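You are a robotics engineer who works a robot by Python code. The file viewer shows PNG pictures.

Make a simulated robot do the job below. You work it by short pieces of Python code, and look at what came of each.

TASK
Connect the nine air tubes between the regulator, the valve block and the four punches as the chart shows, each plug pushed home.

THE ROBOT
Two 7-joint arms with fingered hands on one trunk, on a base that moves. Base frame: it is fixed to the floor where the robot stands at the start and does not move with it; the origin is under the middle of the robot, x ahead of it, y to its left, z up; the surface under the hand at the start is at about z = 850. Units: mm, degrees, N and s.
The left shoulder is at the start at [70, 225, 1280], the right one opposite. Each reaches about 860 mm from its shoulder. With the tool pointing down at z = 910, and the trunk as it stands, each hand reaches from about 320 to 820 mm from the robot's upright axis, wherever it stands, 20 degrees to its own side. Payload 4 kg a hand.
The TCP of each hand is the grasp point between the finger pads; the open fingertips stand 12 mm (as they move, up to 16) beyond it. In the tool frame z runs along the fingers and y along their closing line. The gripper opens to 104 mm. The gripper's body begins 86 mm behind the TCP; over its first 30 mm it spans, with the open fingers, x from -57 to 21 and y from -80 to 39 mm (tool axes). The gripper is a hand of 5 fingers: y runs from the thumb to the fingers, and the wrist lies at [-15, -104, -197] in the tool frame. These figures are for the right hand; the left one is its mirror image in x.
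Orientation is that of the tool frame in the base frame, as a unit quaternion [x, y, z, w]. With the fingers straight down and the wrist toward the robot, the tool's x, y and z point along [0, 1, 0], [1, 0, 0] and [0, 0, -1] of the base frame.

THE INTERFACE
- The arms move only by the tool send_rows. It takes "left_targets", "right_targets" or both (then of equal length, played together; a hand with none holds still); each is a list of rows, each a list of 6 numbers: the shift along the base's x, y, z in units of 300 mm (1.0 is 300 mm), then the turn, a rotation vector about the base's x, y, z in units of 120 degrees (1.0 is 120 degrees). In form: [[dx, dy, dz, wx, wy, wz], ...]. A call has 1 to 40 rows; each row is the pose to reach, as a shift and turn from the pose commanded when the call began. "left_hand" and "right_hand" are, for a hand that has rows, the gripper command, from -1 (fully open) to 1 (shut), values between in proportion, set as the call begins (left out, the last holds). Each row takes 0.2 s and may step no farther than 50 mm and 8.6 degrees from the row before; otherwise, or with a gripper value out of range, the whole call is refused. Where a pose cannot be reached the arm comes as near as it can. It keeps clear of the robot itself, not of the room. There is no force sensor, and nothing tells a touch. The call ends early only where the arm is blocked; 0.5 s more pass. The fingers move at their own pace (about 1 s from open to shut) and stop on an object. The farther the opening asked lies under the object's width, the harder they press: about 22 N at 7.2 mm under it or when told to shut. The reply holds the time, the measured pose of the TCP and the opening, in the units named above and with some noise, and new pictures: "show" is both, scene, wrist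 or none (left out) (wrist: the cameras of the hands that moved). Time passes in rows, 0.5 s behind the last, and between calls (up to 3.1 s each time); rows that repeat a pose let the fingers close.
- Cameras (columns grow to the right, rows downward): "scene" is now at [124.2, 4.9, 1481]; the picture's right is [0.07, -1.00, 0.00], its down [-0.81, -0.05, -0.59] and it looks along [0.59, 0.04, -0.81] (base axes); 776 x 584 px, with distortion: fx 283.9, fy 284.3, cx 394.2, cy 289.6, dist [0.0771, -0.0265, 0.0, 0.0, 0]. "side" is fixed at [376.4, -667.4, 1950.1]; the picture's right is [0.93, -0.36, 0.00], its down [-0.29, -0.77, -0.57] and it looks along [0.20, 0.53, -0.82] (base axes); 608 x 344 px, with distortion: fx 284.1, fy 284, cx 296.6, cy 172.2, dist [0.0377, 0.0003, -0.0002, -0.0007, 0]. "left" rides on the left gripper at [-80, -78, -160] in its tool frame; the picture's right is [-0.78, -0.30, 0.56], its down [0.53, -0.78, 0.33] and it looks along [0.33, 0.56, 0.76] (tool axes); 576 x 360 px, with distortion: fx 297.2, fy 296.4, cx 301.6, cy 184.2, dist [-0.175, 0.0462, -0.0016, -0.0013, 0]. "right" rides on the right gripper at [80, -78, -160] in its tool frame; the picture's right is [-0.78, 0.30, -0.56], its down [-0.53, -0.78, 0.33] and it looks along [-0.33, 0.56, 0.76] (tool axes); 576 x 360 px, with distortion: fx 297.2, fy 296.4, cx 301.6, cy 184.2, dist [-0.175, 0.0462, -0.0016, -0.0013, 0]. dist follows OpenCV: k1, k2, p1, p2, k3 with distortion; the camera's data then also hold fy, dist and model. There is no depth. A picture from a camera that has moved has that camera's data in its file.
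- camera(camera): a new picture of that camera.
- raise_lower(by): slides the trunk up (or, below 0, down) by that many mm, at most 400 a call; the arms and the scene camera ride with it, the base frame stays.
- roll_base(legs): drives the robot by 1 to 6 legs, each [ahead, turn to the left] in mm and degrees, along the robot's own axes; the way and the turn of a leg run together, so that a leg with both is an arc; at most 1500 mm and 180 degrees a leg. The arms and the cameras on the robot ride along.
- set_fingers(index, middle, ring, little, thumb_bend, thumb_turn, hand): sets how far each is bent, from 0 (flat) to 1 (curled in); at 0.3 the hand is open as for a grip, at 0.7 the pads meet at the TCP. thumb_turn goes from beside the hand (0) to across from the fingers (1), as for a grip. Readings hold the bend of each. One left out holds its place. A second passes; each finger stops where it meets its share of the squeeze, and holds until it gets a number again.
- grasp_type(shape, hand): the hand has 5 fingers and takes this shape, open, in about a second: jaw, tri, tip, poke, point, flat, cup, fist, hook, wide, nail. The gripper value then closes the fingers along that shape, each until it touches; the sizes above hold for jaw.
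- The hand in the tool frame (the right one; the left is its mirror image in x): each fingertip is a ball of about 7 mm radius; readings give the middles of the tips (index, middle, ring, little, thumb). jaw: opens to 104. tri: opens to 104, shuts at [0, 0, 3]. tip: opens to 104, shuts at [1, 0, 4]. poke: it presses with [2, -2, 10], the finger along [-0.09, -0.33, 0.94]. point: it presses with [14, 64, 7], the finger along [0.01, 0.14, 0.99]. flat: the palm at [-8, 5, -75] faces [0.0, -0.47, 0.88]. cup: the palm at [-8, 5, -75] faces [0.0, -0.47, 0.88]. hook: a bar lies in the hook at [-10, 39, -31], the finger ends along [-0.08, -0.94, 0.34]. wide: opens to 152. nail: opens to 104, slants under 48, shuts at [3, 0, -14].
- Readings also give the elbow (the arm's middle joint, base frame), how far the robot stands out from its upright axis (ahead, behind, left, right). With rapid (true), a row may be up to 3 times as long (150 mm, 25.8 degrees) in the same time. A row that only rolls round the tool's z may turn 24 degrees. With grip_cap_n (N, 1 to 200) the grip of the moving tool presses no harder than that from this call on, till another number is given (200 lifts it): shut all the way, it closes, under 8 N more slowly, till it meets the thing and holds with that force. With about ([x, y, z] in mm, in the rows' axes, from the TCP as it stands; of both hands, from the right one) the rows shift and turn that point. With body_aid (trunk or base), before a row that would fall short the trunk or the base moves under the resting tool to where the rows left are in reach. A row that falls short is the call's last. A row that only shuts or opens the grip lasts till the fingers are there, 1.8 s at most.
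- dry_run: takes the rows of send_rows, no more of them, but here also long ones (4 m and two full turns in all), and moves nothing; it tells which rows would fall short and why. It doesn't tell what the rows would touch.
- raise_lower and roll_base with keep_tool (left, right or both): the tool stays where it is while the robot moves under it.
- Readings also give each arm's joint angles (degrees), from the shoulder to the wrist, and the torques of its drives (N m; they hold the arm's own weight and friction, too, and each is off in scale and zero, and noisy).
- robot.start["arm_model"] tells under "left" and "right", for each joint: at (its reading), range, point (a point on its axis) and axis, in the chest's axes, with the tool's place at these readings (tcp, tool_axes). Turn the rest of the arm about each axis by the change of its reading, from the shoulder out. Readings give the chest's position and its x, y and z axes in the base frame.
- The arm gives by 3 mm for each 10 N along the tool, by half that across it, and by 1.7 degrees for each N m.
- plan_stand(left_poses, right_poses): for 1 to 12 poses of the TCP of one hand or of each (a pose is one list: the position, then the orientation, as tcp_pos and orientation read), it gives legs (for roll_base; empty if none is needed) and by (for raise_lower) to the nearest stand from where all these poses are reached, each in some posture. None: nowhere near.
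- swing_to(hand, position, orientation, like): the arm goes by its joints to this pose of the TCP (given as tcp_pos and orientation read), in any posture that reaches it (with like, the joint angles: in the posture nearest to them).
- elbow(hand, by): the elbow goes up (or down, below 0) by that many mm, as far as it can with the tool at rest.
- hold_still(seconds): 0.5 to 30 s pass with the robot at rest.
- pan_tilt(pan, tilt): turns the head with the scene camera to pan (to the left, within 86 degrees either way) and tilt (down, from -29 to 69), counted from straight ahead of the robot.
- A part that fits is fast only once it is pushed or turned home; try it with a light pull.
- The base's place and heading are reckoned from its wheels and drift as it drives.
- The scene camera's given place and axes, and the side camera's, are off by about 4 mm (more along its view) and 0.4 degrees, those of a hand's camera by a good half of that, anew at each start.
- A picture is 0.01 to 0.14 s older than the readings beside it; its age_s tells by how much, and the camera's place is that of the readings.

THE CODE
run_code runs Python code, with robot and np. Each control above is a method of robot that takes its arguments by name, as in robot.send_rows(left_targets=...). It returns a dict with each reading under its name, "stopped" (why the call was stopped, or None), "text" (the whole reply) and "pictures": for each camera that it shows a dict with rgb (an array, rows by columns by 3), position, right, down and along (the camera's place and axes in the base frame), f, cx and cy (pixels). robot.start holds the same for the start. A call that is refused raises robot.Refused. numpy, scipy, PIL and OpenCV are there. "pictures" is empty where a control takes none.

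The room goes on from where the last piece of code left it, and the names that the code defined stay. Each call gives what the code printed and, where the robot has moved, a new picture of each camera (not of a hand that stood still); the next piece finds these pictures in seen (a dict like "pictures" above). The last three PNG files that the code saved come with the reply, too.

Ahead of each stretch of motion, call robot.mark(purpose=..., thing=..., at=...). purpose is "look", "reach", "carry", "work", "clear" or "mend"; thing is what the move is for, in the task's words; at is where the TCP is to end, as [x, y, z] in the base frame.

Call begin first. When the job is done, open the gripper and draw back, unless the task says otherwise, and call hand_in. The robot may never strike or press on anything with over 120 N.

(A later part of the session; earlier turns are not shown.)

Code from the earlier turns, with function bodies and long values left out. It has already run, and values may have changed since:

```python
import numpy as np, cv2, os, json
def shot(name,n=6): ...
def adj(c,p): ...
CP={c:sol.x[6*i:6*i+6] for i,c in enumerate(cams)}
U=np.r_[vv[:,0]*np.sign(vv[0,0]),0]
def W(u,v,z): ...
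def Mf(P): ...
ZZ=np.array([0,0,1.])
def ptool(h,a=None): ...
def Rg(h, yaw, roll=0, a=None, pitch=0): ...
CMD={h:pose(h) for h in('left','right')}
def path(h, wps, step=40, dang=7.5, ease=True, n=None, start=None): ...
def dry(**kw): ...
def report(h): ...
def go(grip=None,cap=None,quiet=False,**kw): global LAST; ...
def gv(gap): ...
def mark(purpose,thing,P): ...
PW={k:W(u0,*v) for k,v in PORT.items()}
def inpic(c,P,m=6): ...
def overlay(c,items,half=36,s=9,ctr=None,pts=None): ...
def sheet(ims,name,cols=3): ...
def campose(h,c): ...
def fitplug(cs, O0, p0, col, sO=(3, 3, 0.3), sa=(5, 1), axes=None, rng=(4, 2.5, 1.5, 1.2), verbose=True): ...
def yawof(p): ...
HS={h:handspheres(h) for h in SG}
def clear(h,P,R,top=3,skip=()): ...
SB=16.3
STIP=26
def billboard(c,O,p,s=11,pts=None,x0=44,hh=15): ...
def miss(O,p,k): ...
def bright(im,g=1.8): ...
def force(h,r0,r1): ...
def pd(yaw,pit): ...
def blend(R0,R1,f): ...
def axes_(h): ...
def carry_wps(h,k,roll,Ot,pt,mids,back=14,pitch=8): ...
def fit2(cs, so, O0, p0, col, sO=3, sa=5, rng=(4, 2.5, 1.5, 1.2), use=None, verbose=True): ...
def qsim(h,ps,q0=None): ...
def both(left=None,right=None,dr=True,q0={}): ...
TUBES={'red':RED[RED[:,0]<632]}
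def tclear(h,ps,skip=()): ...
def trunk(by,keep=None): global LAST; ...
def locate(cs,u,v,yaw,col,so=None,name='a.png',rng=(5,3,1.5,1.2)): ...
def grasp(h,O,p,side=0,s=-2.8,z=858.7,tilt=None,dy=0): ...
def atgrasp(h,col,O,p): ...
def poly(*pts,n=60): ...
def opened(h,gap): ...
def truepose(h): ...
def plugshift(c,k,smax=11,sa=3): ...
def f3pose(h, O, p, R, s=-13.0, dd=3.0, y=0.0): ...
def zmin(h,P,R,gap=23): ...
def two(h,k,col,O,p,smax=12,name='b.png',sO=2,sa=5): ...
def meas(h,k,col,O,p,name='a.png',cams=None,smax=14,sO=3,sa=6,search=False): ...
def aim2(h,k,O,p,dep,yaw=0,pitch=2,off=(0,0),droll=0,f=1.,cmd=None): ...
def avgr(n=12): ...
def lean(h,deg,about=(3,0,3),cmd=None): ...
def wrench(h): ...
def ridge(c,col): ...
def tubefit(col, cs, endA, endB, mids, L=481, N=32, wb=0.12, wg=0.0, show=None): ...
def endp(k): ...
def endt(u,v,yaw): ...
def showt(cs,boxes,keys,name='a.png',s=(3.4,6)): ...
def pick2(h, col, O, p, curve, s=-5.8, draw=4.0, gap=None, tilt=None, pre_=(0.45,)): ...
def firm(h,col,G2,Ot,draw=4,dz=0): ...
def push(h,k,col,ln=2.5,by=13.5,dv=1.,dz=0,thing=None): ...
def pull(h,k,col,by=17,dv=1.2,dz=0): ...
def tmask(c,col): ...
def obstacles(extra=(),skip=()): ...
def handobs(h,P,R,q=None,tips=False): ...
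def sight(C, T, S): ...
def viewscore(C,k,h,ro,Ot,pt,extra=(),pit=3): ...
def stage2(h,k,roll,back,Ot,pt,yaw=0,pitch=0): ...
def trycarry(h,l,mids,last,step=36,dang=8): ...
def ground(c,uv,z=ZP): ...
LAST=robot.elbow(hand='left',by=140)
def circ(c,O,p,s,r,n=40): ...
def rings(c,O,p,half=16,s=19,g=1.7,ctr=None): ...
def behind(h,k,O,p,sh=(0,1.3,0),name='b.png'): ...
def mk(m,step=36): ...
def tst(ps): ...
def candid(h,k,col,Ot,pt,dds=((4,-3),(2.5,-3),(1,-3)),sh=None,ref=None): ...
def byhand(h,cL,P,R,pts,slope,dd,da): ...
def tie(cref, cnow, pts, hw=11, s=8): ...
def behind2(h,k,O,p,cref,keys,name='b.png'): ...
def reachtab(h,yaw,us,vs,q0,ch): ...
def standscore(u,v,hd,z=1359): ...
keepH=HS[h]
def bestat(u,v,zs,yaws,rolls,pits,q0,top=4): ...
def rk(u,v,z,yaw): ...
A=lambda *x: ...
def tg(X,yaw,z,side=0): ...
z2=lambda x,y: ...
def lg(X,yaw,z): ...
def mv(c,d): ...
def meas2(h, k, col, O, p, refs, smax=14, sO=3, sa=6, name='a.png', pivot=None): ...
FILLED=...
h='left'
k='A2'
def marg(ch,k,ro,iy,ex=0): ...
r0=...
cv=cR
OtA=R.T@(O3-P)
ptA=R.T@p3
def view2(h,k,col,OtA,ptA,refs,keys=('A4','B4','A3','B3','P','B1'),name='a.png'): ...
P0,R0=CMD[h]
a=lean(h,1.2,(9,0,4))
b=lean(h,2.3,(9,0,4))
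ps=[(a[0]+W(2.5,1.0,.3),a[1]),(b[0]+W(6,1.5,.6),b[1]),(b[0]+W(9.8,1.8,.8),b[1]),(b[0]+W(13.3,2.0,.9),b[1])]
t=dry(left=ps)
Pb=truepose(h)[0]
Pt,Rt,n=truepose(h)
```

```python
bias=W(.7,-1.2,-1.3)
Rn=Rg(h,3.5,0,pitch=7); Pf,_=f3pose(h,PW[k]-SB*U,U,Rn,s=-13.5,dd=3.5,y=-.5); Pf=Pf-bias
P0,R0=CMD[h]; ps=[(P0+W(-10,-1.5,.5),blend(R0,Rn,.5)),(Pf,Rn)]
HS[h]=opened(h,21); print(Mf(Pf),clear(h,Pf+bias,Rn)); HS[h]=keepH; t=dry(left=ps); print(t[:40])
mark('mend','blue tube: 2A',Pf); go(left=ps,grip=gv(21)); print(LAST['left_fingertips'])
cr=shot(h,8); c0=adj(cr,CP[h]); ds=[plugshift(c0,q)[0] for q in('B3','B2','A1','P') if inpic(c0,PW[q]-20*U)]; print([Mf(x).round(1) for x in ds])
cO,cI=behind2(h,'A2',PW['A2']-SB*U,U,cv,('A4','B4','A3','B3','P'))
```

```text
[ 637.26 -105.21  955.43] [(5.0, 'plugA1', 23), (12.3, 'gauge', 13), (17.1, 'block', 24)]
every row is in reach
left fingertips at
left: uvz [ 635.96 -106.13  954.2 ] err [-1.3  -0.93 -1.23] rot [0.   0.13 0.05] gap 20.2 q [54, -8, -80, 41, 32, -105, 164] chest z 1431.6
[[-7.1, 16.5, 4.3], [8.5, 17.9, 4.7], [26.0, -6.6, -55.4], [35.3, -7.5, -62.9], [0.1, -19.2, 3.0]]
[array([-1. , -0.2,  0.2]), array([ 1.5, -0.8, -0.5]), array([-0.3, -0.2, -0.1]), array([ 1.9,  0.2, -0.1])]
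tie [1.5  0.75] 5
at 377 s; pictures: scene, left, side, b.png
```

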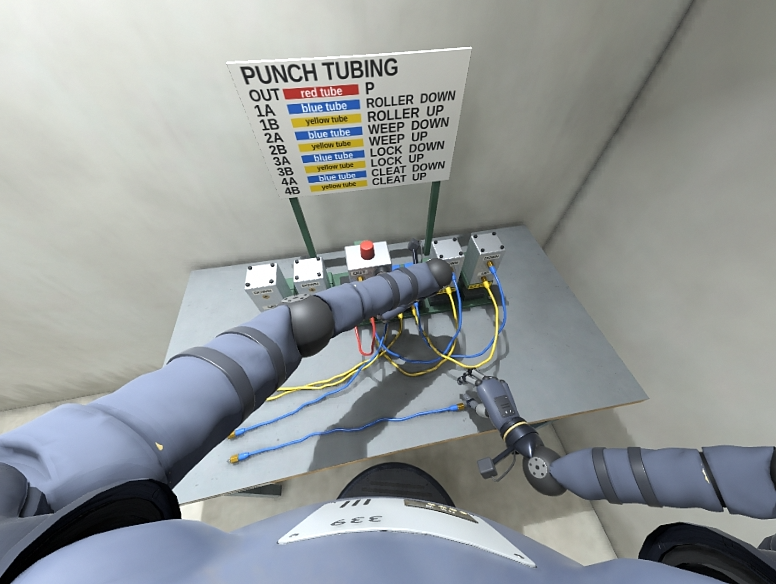

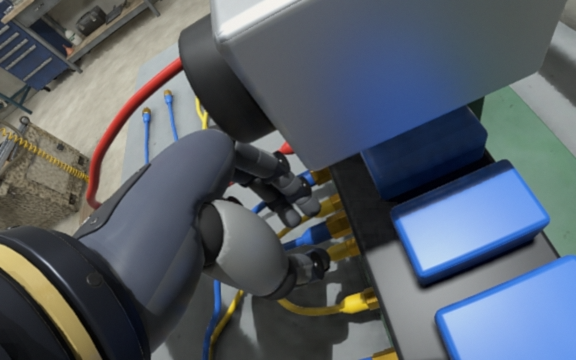

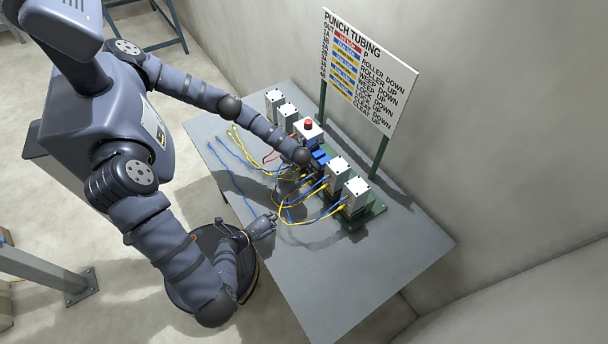

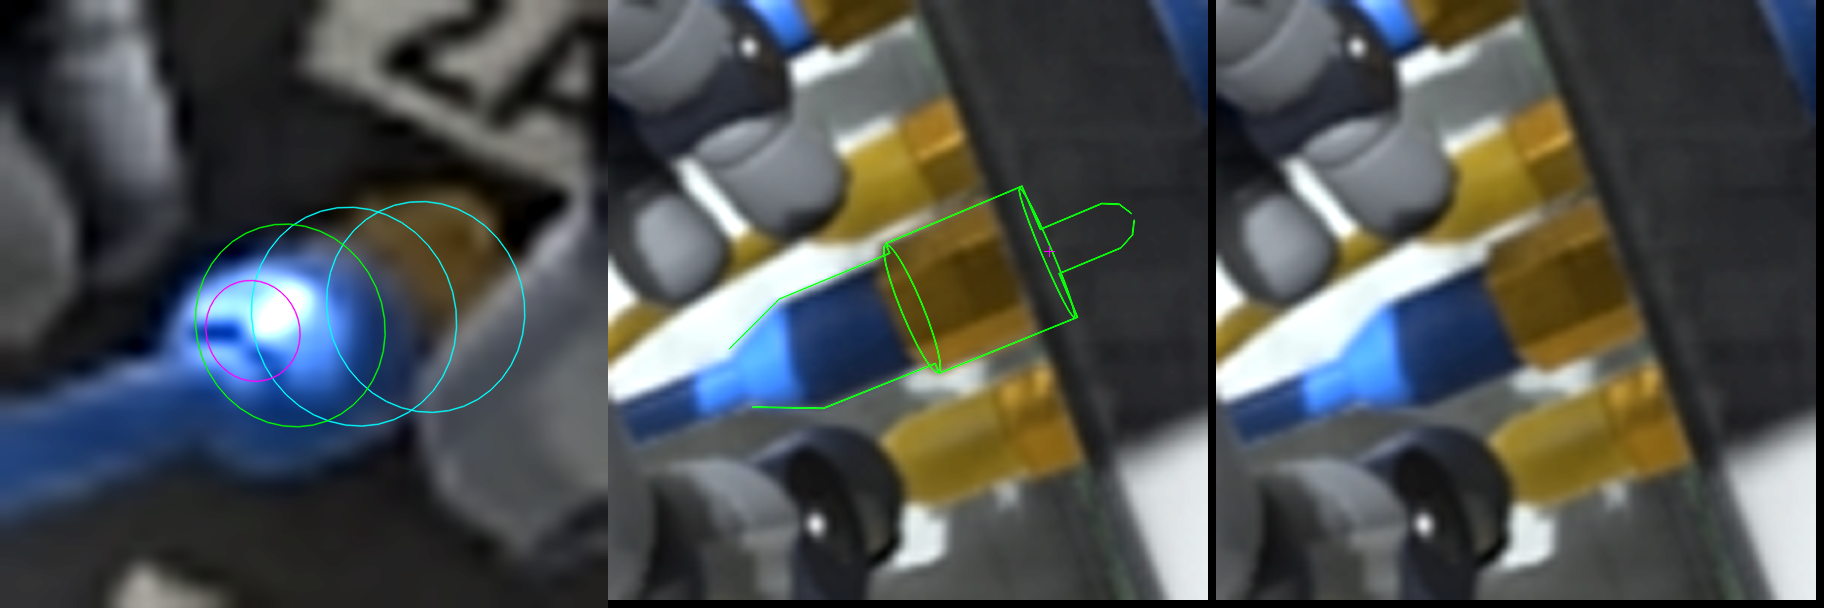

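```python
cr=shot(h,14); c0=adj(cr,CP[h]); ims=[]
for q in('P','A1','A2','B1','B2','B3'):
    s_,O_,p_=plugshift(c0,q); print(q,Mf(s_).round(1),Mf(p_).round(2)); ims.append(bright(billboard(c0,PW[q]-SB*pd(0,4.5),pd(0,4.5),x0=16,s=9,hh=11),1.7))
sheet(ims,'a.png',3)
O,p,Os=fit2([c0,cI],[.8,.5],PW[k]-SB*pd(0,5),pd(0,5),'blue',2,3,(3,2,1.5,1.2),[lambda s:s<11,lambda s:s<3],verbose=False,pivot=k); m,t=miss(O,p,k); print('depth',STIP-t,m,yawof(p),np.degrees(np.arcsin(p[2])))
P,R=campose(h,cr); print('in hand',axes_(h)@R.T@(O-P),axes_(h)@R.T@(O-13*p-P),[Mf(P+R@np.array(LAST['left_fingertips'][i])).round(1) for i in(0,1,4)],Mf(O),Mf(O-13*p))
```

```text
P [ 1.8  0.2 -0.1] [ 1. -0.  0.]
A1 [-0.3 -0.2 -0.1] [1.   0.01 0.01]
A2 [-1.3  0.3  0.4] [ 1.   -0.01  0.08]
B1 [-1.   0.5  0.5] [1.   0.04 0.07]
B2 [ 0.2 -0.6 -0.1] [ 1.   -0.06  0.03]
B3 [-1.1 -0.2  0.2] [ 1.   -0.06  0.02]
depth 8.416080786756002 [0.08 0.07] -1.678693648693547 6.1053645152727585
in hand [14.4  -1.13  6.58] [1.45 0.04 6.41] [array([643. , -89.1, 951.1]), array([627.8, -88.6, 947.2]), array([ 637.9, -125.2,  950.8])] [ 651.23 -106.26  948.92] [ 638.31 -105.88  947.53]
at 377 s; pictures: a.png
```

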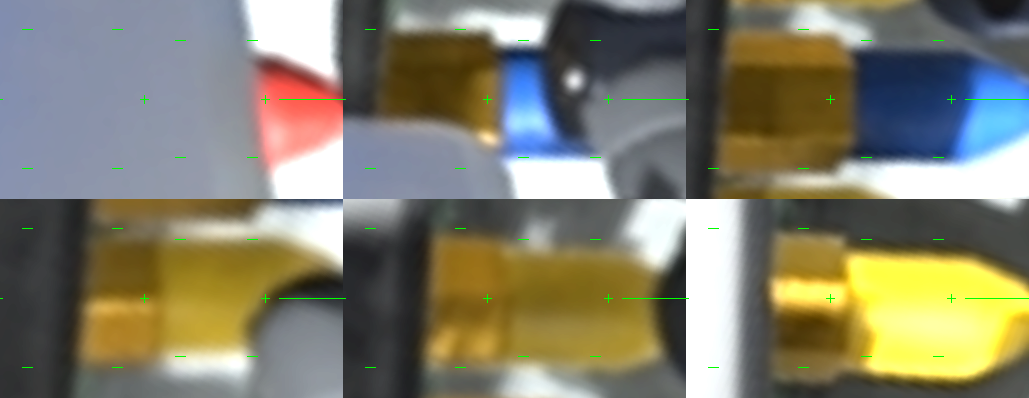

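```python
P0,R0=CMD[h]; P1=P0+W(1.5,1.0,-3.3)
mark('mend','blue tube: 2A',P1); go(left=[(P1,R0)],quiet=True); go(left=[(P1,R0)],grip=1); r1=LAST
print([(axes_(h)@np.array(LAST[h+'_fingertips'][i])).round(1).tolist() for i in(0,1,4)],'F',force(h,r0,LAST))
cO,cI=behind2(h,'A2',O,p,cv,('A4','B4','A3','B3','P'))
```

```text
left: uvz [ 637.65 -103.64  951.8 ] err [-1.11  0.56 -0.33] rot [0.01 0.24 0.06] gap 5.1 q [54, -8, -80, 40, 32, -104, 164] chest z 1431.7
[[10.2, 6.7, 2.6], [-8.1, 6.7, 4.3], [0.4, -14.9, 3.0]] F [ 1.78  0.18 -1.29]
tie [1.5  0.75] 5
at 378 s; pictures: scene, left, side, b.png
```

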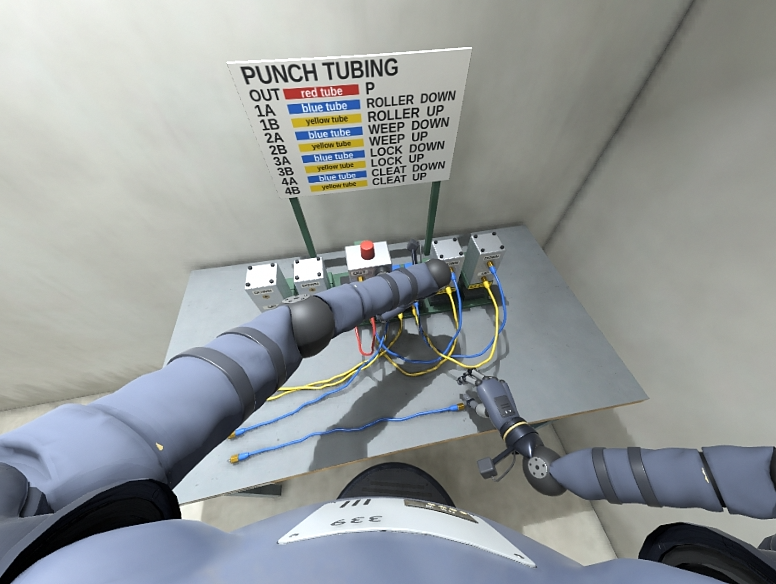

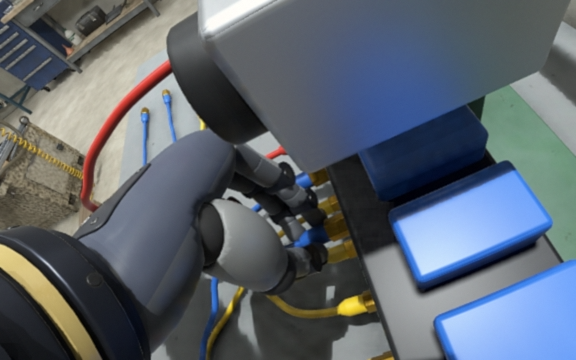

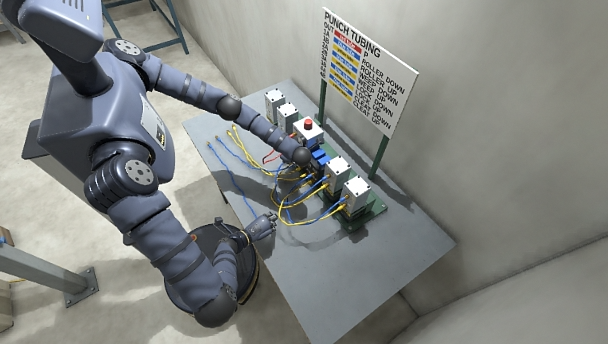

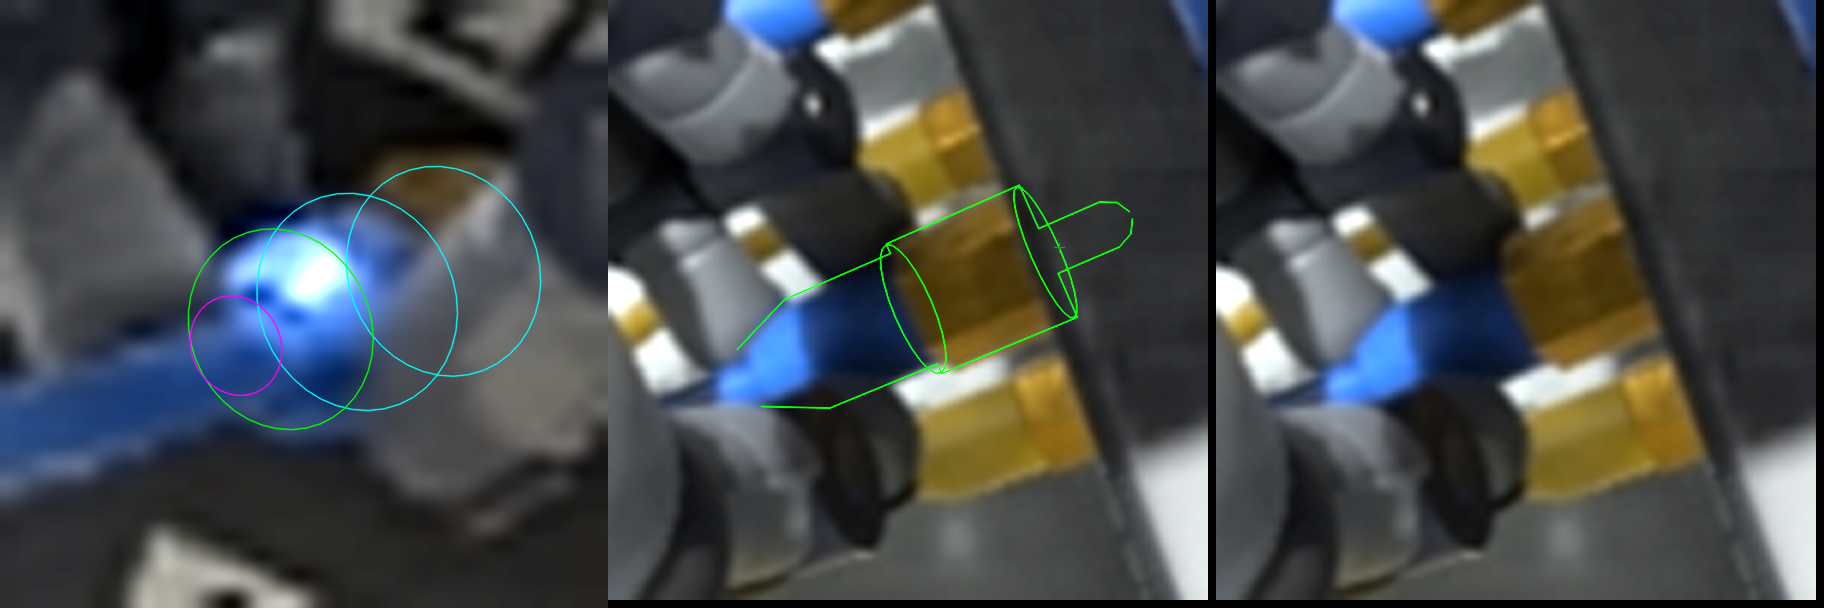

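```python
P0,R0=CMD[h]; ps=[(P0+W(*d),R0) for d in((1,.3,2.0),(4.5,.8,2.7),(8,1.2,3.0),(10.5,1.4,3.1))]; Pb=truepose(h)[0]
mark('work','blue tube: 2A',ps[-1][0]); go(left=ps); print('adv',Mf(truepose(h)[0]-Pb),'F',force(h,r1,LAST),[(axes_(h)@np.array(LAST[h+'_fingertips'][i])).round(1).tolist() for i in(0,1,4)])
cO,cI=behind2(h,'A2',PW['A2']-SB*U,U,cv,('A4','B4','A3','B3','P'))
def joints(c,keys,name='a.png'): sheet([bright(billboard(c,PW[q]-SB*pd(0,3),pd(0,3),x0=16,s=9,hh=11),1.7) for q in keys],name,3)
joints(cO,('A1','A2','B1','B2','B3'))
```

```text
left: uvz [ 640.2  -102.37  954.3 ] err [-9.06  0.43 -0.93] rot [0.03 0.81 0.29] gap 0.0 q [54, -9, -79, 38, 32, -104, 163] chest z 1433.2
adv [1.27 1.03 2.35] F [18.11 -3.51  0.02] [[10.1, 5.1, 3.9], [-6.1, 5.7, 5.0], [-1.7, -13.7, 4.3]]
tie [-0.5   0.75] 5
at 380 s; pictures: scene, left, side, b.png, a.png
```

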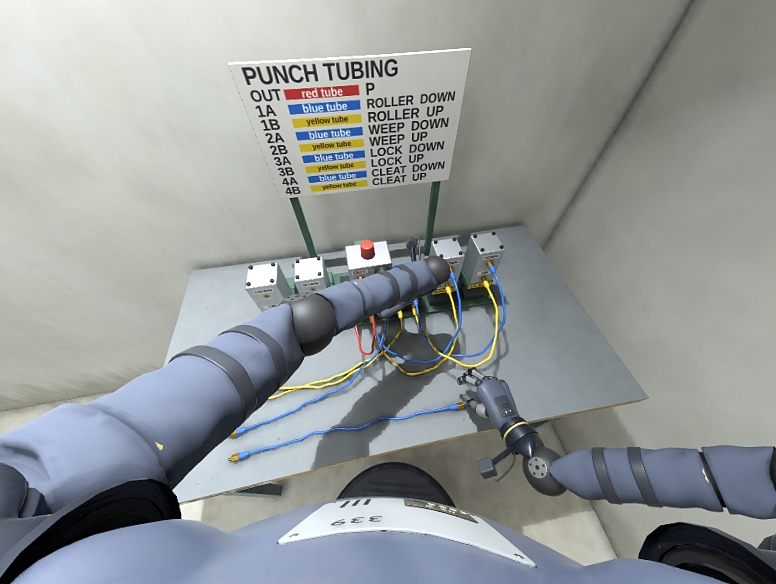

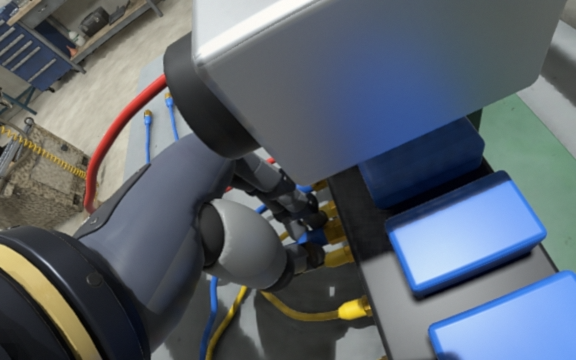

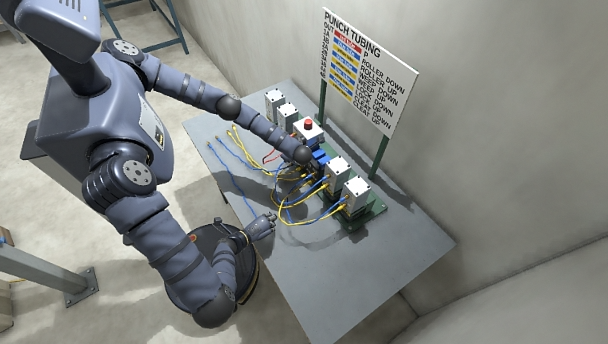

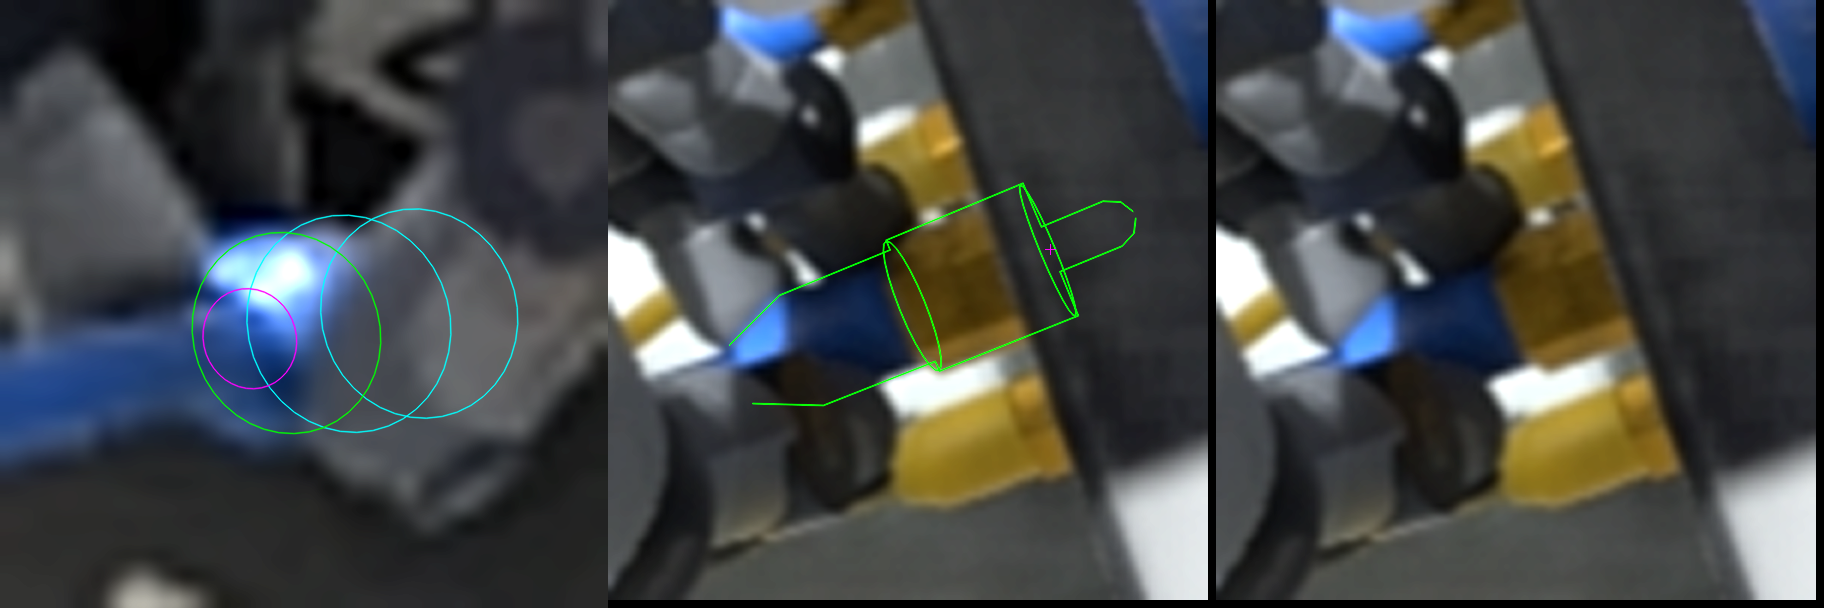

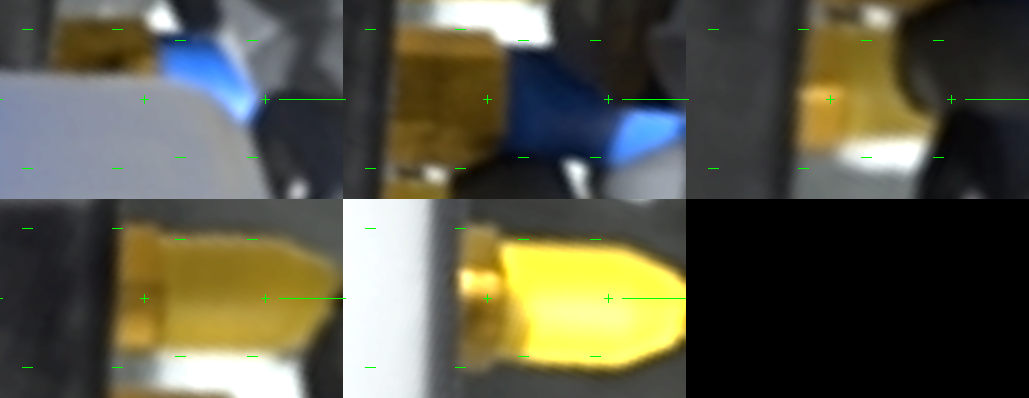

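```python
P0,R0=CMD[h]; P1=P0+W(-15.5,-1.6,-1.2); Pb=truepose(h)[0]
mark('work','blue tube: 2A',P1); go(left=[(P0+(P1-P0)*f,R0) for f in(.55,1)]); print('adv',Mf(truepose(h)[0]-Pb),'F',force(h,r1,LAST),[(axes_(h)@np.array(LAST[h+'_fingertips'][i])).round(1).tolist() for i in(0,1,4)])
cO,cI=behind2(h,'A2',PW['A2']-SB*U,U,cv,('A4','B4','A3','B3','P')); joints(cO,('A1','A2','B1','B2','B3'))
```

```text
left: uvz [ 637.02 -103.71  953.5 ] err [ 3.26  0.7  -0.53] rot [-0.05 -0.22  0.29] gap 0.0 q [53, -8, -79, 42, 31, -105, 165] chest z 1433.4
adv [-1.81 -2.28 -0.8 ] F [-8.08 -1.25 -0.87] [[10.0, 5.5, 3.6], [-6.6, 5.3, 6.1], [0.6, -14.2, 4.6]]
tie [-0.75 -0.5 ] 5
at 380 s; pictures: scene, right, side, b.png, a.png
```

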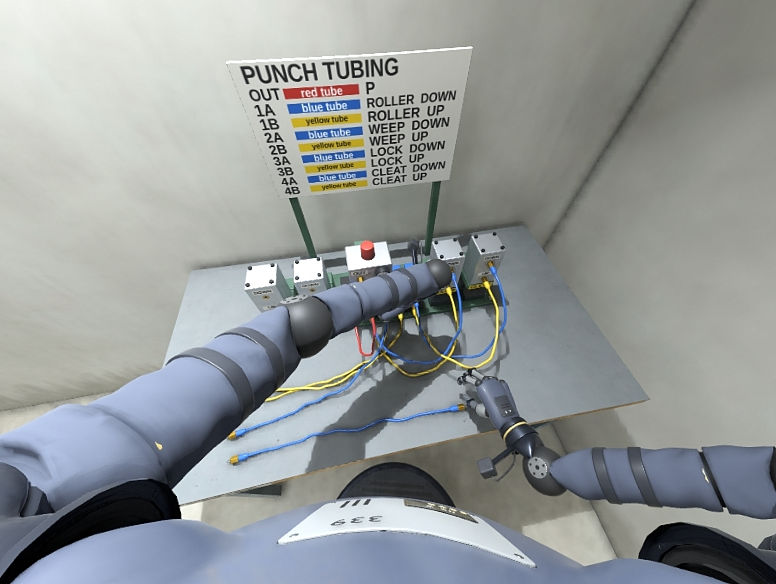

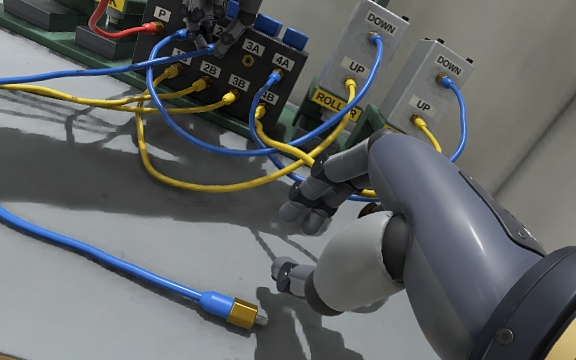

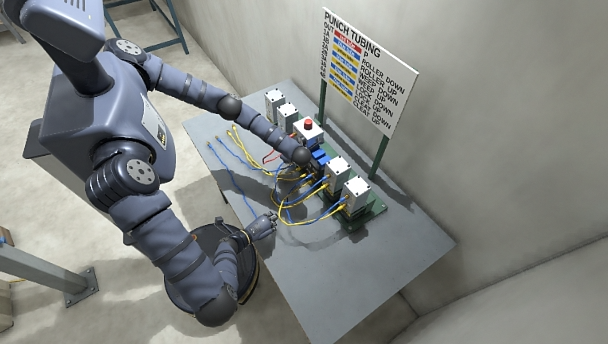

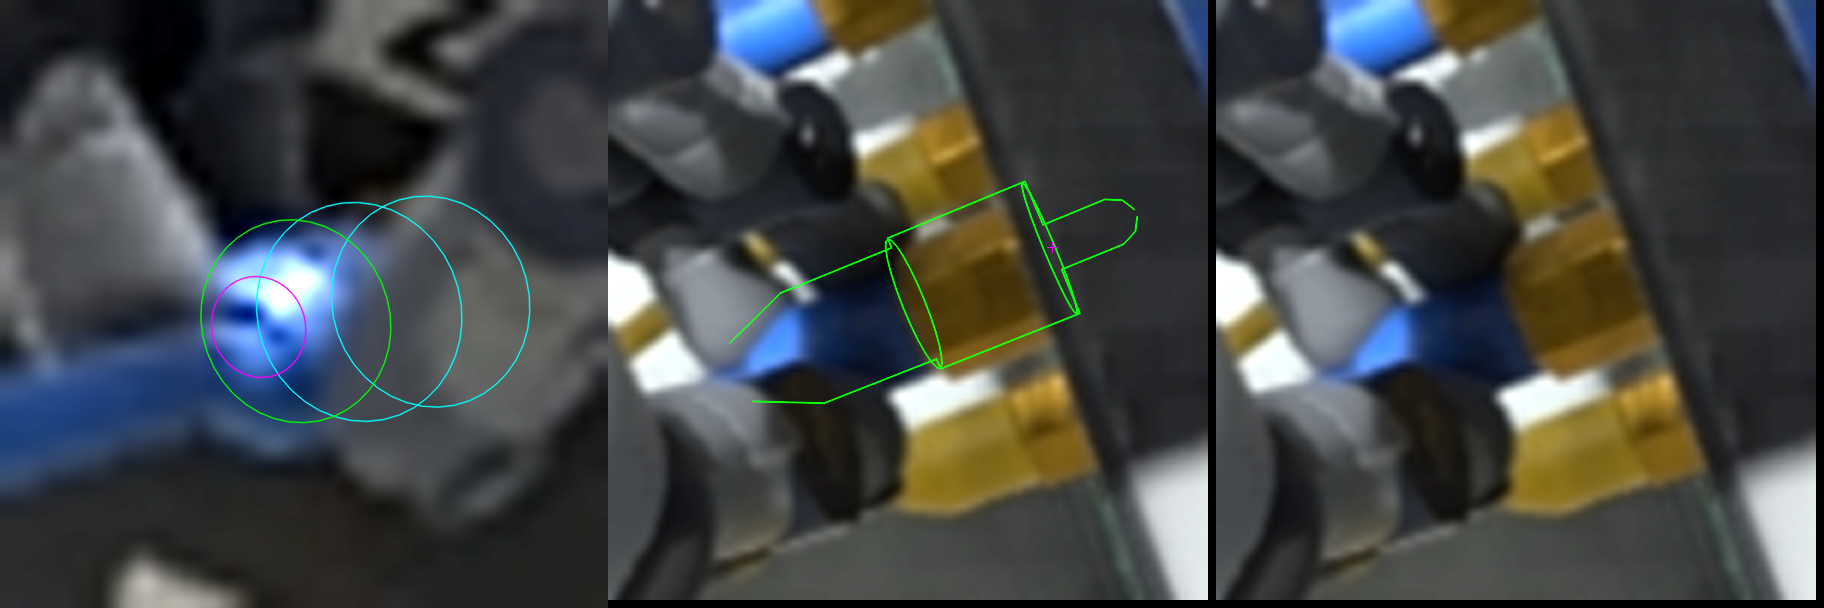

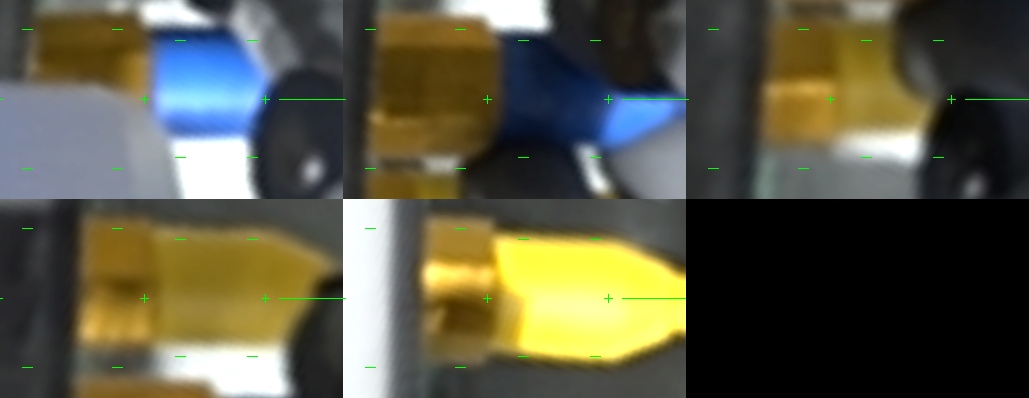

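```python
FILLED.add('A2'); cs=adj(shot('scene',8),CP['scene']); cR=adj(shot('right',6),CP['right']); O,p=locate([cR,cs],371,-243,-92,'blue')
TUBES['bc']=poly(A(631,-107,949),A(590,-100,940),A(540,-70,915),A(490,-5,880),A(455,90,858),A(435,200,855),A(428,280,855),n=70)
P0,R0=CMD[h]; l0=[(P0+W(2.5,0,1),R0)]
Hv=grasp(h,O,p,side=-1,s=-2.5,z=886+60)
wps=[(P0+W(-14,-6,24),Rg(h,-3,0,pitch=4)),(W(580,-132,975),Rg(h,-22,2,pitch=0)),(W(505,-165,968),Rg(h,-50,2)),(W(425,-210,958),Rg(h,-76,0)),Hv]
pl=path(h,wps,start=l0[-1]); HS[h]=opened(h,20); print(len(pl),tclear(h,pl[1:]),[clear(h,*q,top=1)[0][:2] for q in l0+pl[:4]]); HS[h]=keepH
pr=path('right',[(W(385,-340,945),Rg('right',87,-28,pitch=8)),(W(410,-520,990),Rg('right',77,-24,pitch=6))],n=len(pl)-4)
qs=both(left=pl,right=pr); print(tclear('right',pr))
```

```text
plug [ 370.76 -242.67  858.38] yaw -91.6 pitch 0.4 x [-0.32 -0.26  0.08  0.39  0.35  0.21  0.03] sd [0.14 0.19 0.25 0.73 0.87] n [35, 34] cost 28.3
15 {'red': (9, 0), 'y3': (60, 10), 'bb': (28, 9), 'y4': (46, 10), 'ba': (49, 3), 'y2': (70, 0), 'y1': (69, 0), 'bc': (21, 0), 'bd': (79, 13)} [(-0.0, 'plugA2'), (7.1, 'plugA2'), (12.6, 'plugA2'), (19.5, 'plugA2'), (29.9, 'plugA2')]
left 15 margin 5 end q [  38   -6 -102   89    2  -98  116] clear (5.0, 'plugA2', 30)
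right 11 margin 11 end q [ 18  81 -74 102 -73 -28 161] clear (213.4, 'plugRU', 21)
arms apart 91 at 14
['every row is in reach']
{'red': (235, 0), 'y3': (74, 0), 'bb': (76, 0), 'y4': (21, 0), 'ba': (55, 0), 'y2': (218, 0), 'y1': (239, 0), 'bc': (231, 0), 'bd': (42, 0)}
at 380 s; pictures: scene, side, a.png
```

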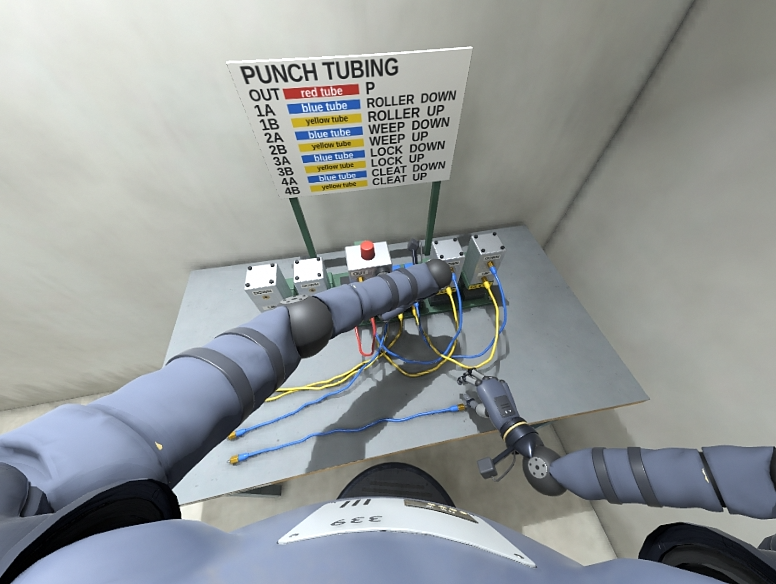

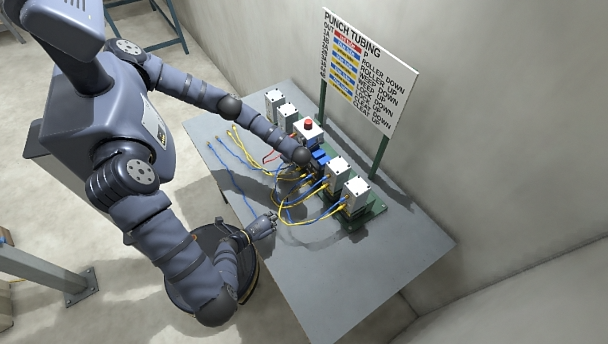

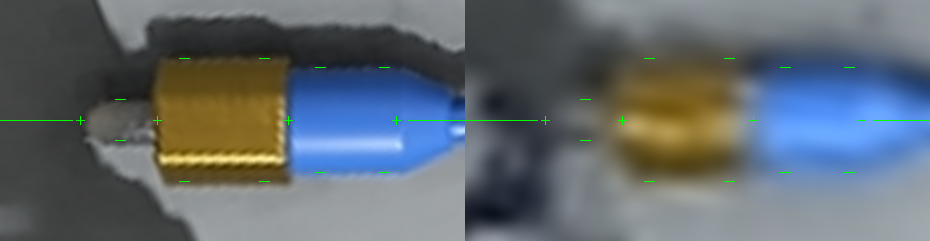

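```python
l0=[(P0+W(2.5,-2,1),R0)]; pl=path(h,wps,start=l0[-1])
mark('clear','blue tube: 2A',wps[1][0]); go(left=l0,grip=gv(20),quiet=True)
mark('reach','blue tube: right plug of the near tube',Hv[0]-60*ZZ); ok=go(left=pl,right=pr)
if ok:
    trunk(-59); print(report('left')); print(LAST['left_fingertips']); O,p=atgrasp(h,'blue',O,p)
```

```text
left: uvz [ 369.19 -240.14  946.1 ] err [-0.59 -0.72  0.1 ] rot [ 0.33 -0.24  0.13] gap 20.2 q [38, -6, -101, 89, 1, -98, 115] chest z 1433.6
right: uvz [ 410.03 -519.45  988.3 ] err [ 0.03  0.55 -1.7 ] rot [-0.15 -0.21  0.11] gap 23.1 q [42, 80, -101, 101, -72, -32, 163] chest z 1433.6
chest [89.4, -1.5, 1374.2] stopped None
left: uvz [ 370.37 -239.89  885.1 ] err [0. 0. 0.] rot [0. 0. 0.] gap 20.2 q [38, -6, -101, 89, 1, -98, 115] chest z 1374.2
[[-9.7, 16.9, 4.1], [8.8, 17.3, 3.2], [25.3, -7.5, -55.3], [35.9, -8.0, -62.1], [-0.5, -17.9, 3.2]]
plug [ 373.31 -240.84  858.35] yaw -89.3 in hand [-0.19  2.55 27.41] [2.22 0.03] tips z [np.float64(882.9), np.float64(882.0), np.float64(882.2)]
at 386 s; pictures: scene, right, left, side, a.png
```

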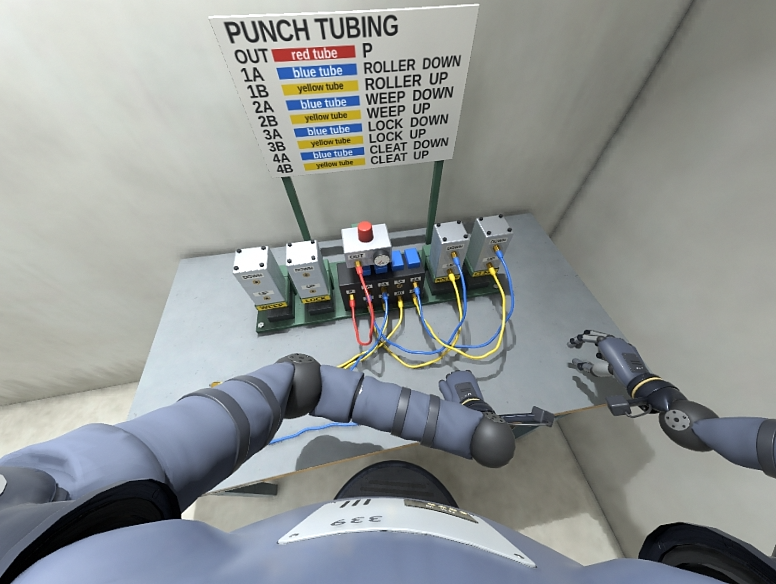

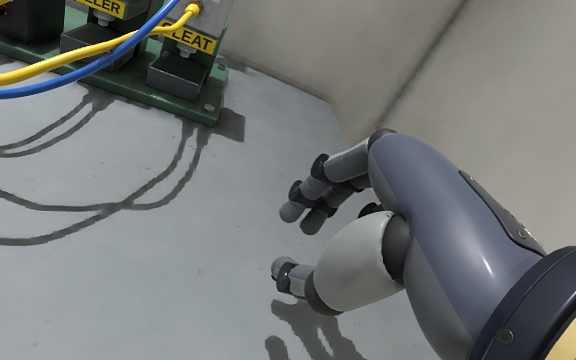

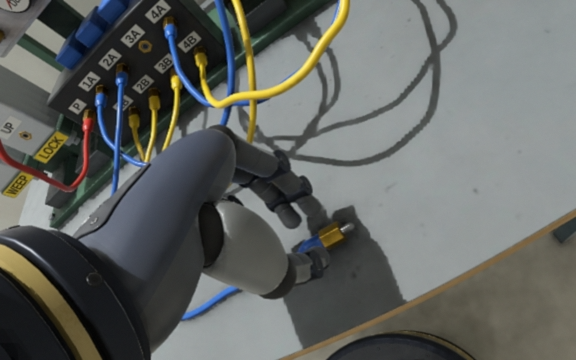

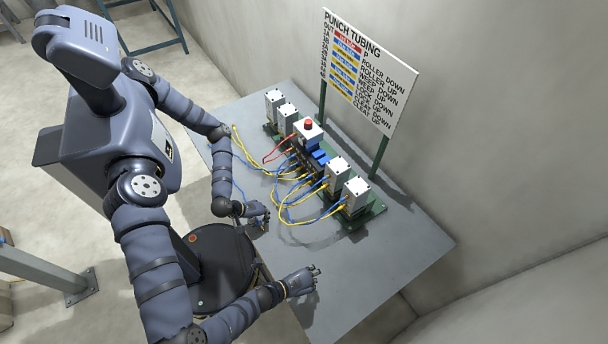

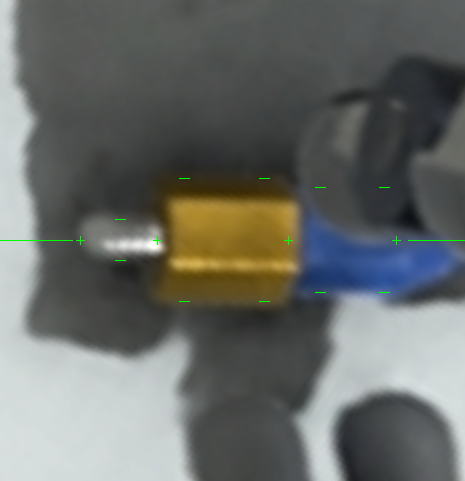

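```python
k='A3'; ax=axes_(h); OtE=np.array([3.5,-.5,3.5])@ax; ptE=np.array([1,-.08,0])@ax; ptE/=np.linalg.norm(ptE)
Gp=grasp(h,O,p,side=-10,s=-2.2,z=861)
for ro in(1,4):
    mids=[(372,-240,895,-88,-1,1),(425,-205,935,-68,1,1),(505,-175,950,-44,3,0),(578,-160,951,-18,3,0)]
    wl=carry_wps(h,k,ro,OtE,ptE,mids,back=16,pitch=2); pl=path(h,wl,start=Gp,dang=6.5)
    ent=stage2(h,k,ro,-8.5,OtE,ptE,pitch=2); fin=lean(h,2.5,(9,0,4),stage2(h,k,ro,-20,OtE,ptE,pitch=2))
    print(ro,dry(left=[Gp]+pl+[ent,fin])[:200].split('\n')[0],[round(m) for m in qsim(h,[Gp]+pl+[ent,fin])[1]]); print(tclear(h,pl,skip=('bd',)),min(clear(h,*q)[0] for q in pl),clear(h,fin[0]-10.3*U,fin[1],top=5))
```

```text
1 every row is in reach [13, 14, 11, 10, 8, 6, 5, 4, 2, 0, 0, -7, -12, -13, -10, -3, 2, 2, 0]
{'red': (45, 10), 'y3': (52, 4), 'bb': (21, 5), 'y4': (35, 10), 'ba': (17, 14), 'y2': (44, 14), 'y1': (52, 15), 'bc': (17, 15)} (6.5, 'plugA2', 22) [(5.6, 'plugA2', 23), (6.5, 'block', 24), (6.5, 'plugA4', 31), (14.6, 'gauge', 13), (21.6, 'reg', 16)]
4 every row is in reach [13, 14, 11, 10, 8, 6, 5, 4, 2, 0, 0, -7, -12, -12, -9, -3, 0, 4, 5]
{'red': (43, 15), 'y3': (52, 4), 'bb': (21, 5), 'y4': (35, 10), 'ba': (18, 12), 'y2': (43, 15), 'y1': (51, 15), 'bc': (16, 15)} (5.2, 'plugA2', 22) [(4.6, 'plugA2', 23), (6.5, 'block', 24), (8.3, 'plugA4', 31), (10.3, 'gauge', 13), (21.1, 'reg', 13)]
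at 386 s; pictures: scene, side
```

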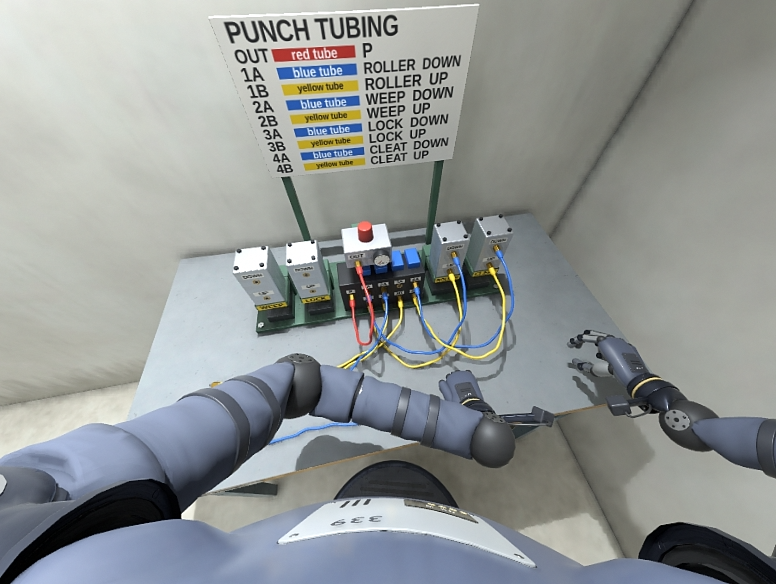

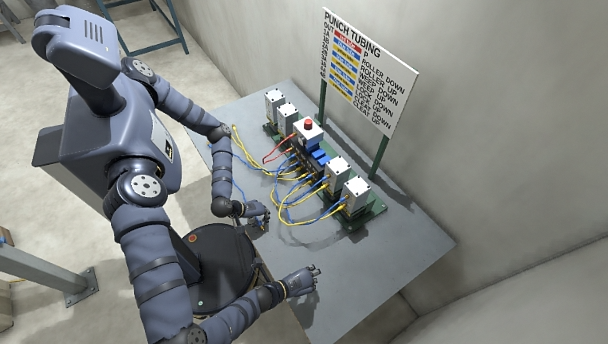

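```python
mark('reach','blue tube: right plug of the near tube',grasp(h,O,p,side=-7,s=-2.2,z=860.8)[0])
G2,Ot,pt=pick2(h,'blue',O,p,[(-.5,869),(-4,864.3),(-7,860.8)],s=-2.2,draw=3.5)
cr=shot(h,8); cL=adj(cr,CP[h]); P,R=campose(h,cr); ims=[]
for op in(2,5):
    Oq,pq=fitplug([cL],P+R@(np.array([op,-1,3.8])@ax),R@(np.array([1,-.06,0])@ax),'blue',sO=(3,3,.3),sa=(8,.5),axes=ax@R.T,verbose=True); print(op,ax@R.T@(Oq-P),np.degrees(np.arcsin(ax@R.T@pq))[1:])
    ims.append(np.ascontiguousarray(bright(overlay(cL,[(Oq,pq)],half=50,s=6),1.7)))
sheet(ims,'b.png',3)
```

```text
left: uvz [ 366.48 -240.35  862.8 ] err [ 0.27 -2.34  2.  ] rot [-0.02 -0.26 -0.18] gap 20.5 q [30, -6, -97, 84, -7, -96, 112] chest z 1374.3
left: uvz [ 361.55 -239.02  862.2 ] err [-1.16 -0.98  1.46] rot [-0.02 -0.27 -0.26] gap 10.7 q [29, -6, -96, 85, -9, -96, 111] chest z 1372.5
[0.66, 0.67, 0.97, 0.98, 0.66, 1.0] [[-8.0, 12.1, 3.9], [9.3, 12.4, 3.3], [24.9, -6.6, -58.4], [36.0, -7.0, -64.4], [1.0, -12.2, 1.7]]
plug [ 363.23 -240.04  856.66] yaw -92.1 pitch -0.8 x [-0.14  1.91  0.16 -2.41  0.87  0.01] sd [0.22 0.25 0.49 0.72 0.93] n [28] cost 21.1
left in hand (p,y,d): joint [1.06 1.91 3.66] dir deg [-2.41  0.87] | index [ 8.36 12.1   3.04] middle [-8.9  12.4   4.25] thumb [ -0.82 -12.2    1.8 ]
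plug [ 363.21 -240.05  856.47] yaw -91.8 pitch -0.2 x [-0.93  2.89  0.05  1.26  0.22  0.1 ] sd [0.19 0.18 0.3  0.63 0.49] n [27] cost 20.0
2 [1.07 1.89 3.85] [-2.17  0.22]
plug [ 363.21 -240.07  856.48] yaw -92.0 pitch -0.2 x [-3.9   2.89  0.04  1.14  0.21  0.07] sd [0.19 0.18 0.3  0.64 0.49] n [27] cost 23.4
5 [1.1  1.89 3.84] [-2.3   0.21]
at 389 s; pictures: scene, left, side, a.png, b.png
```

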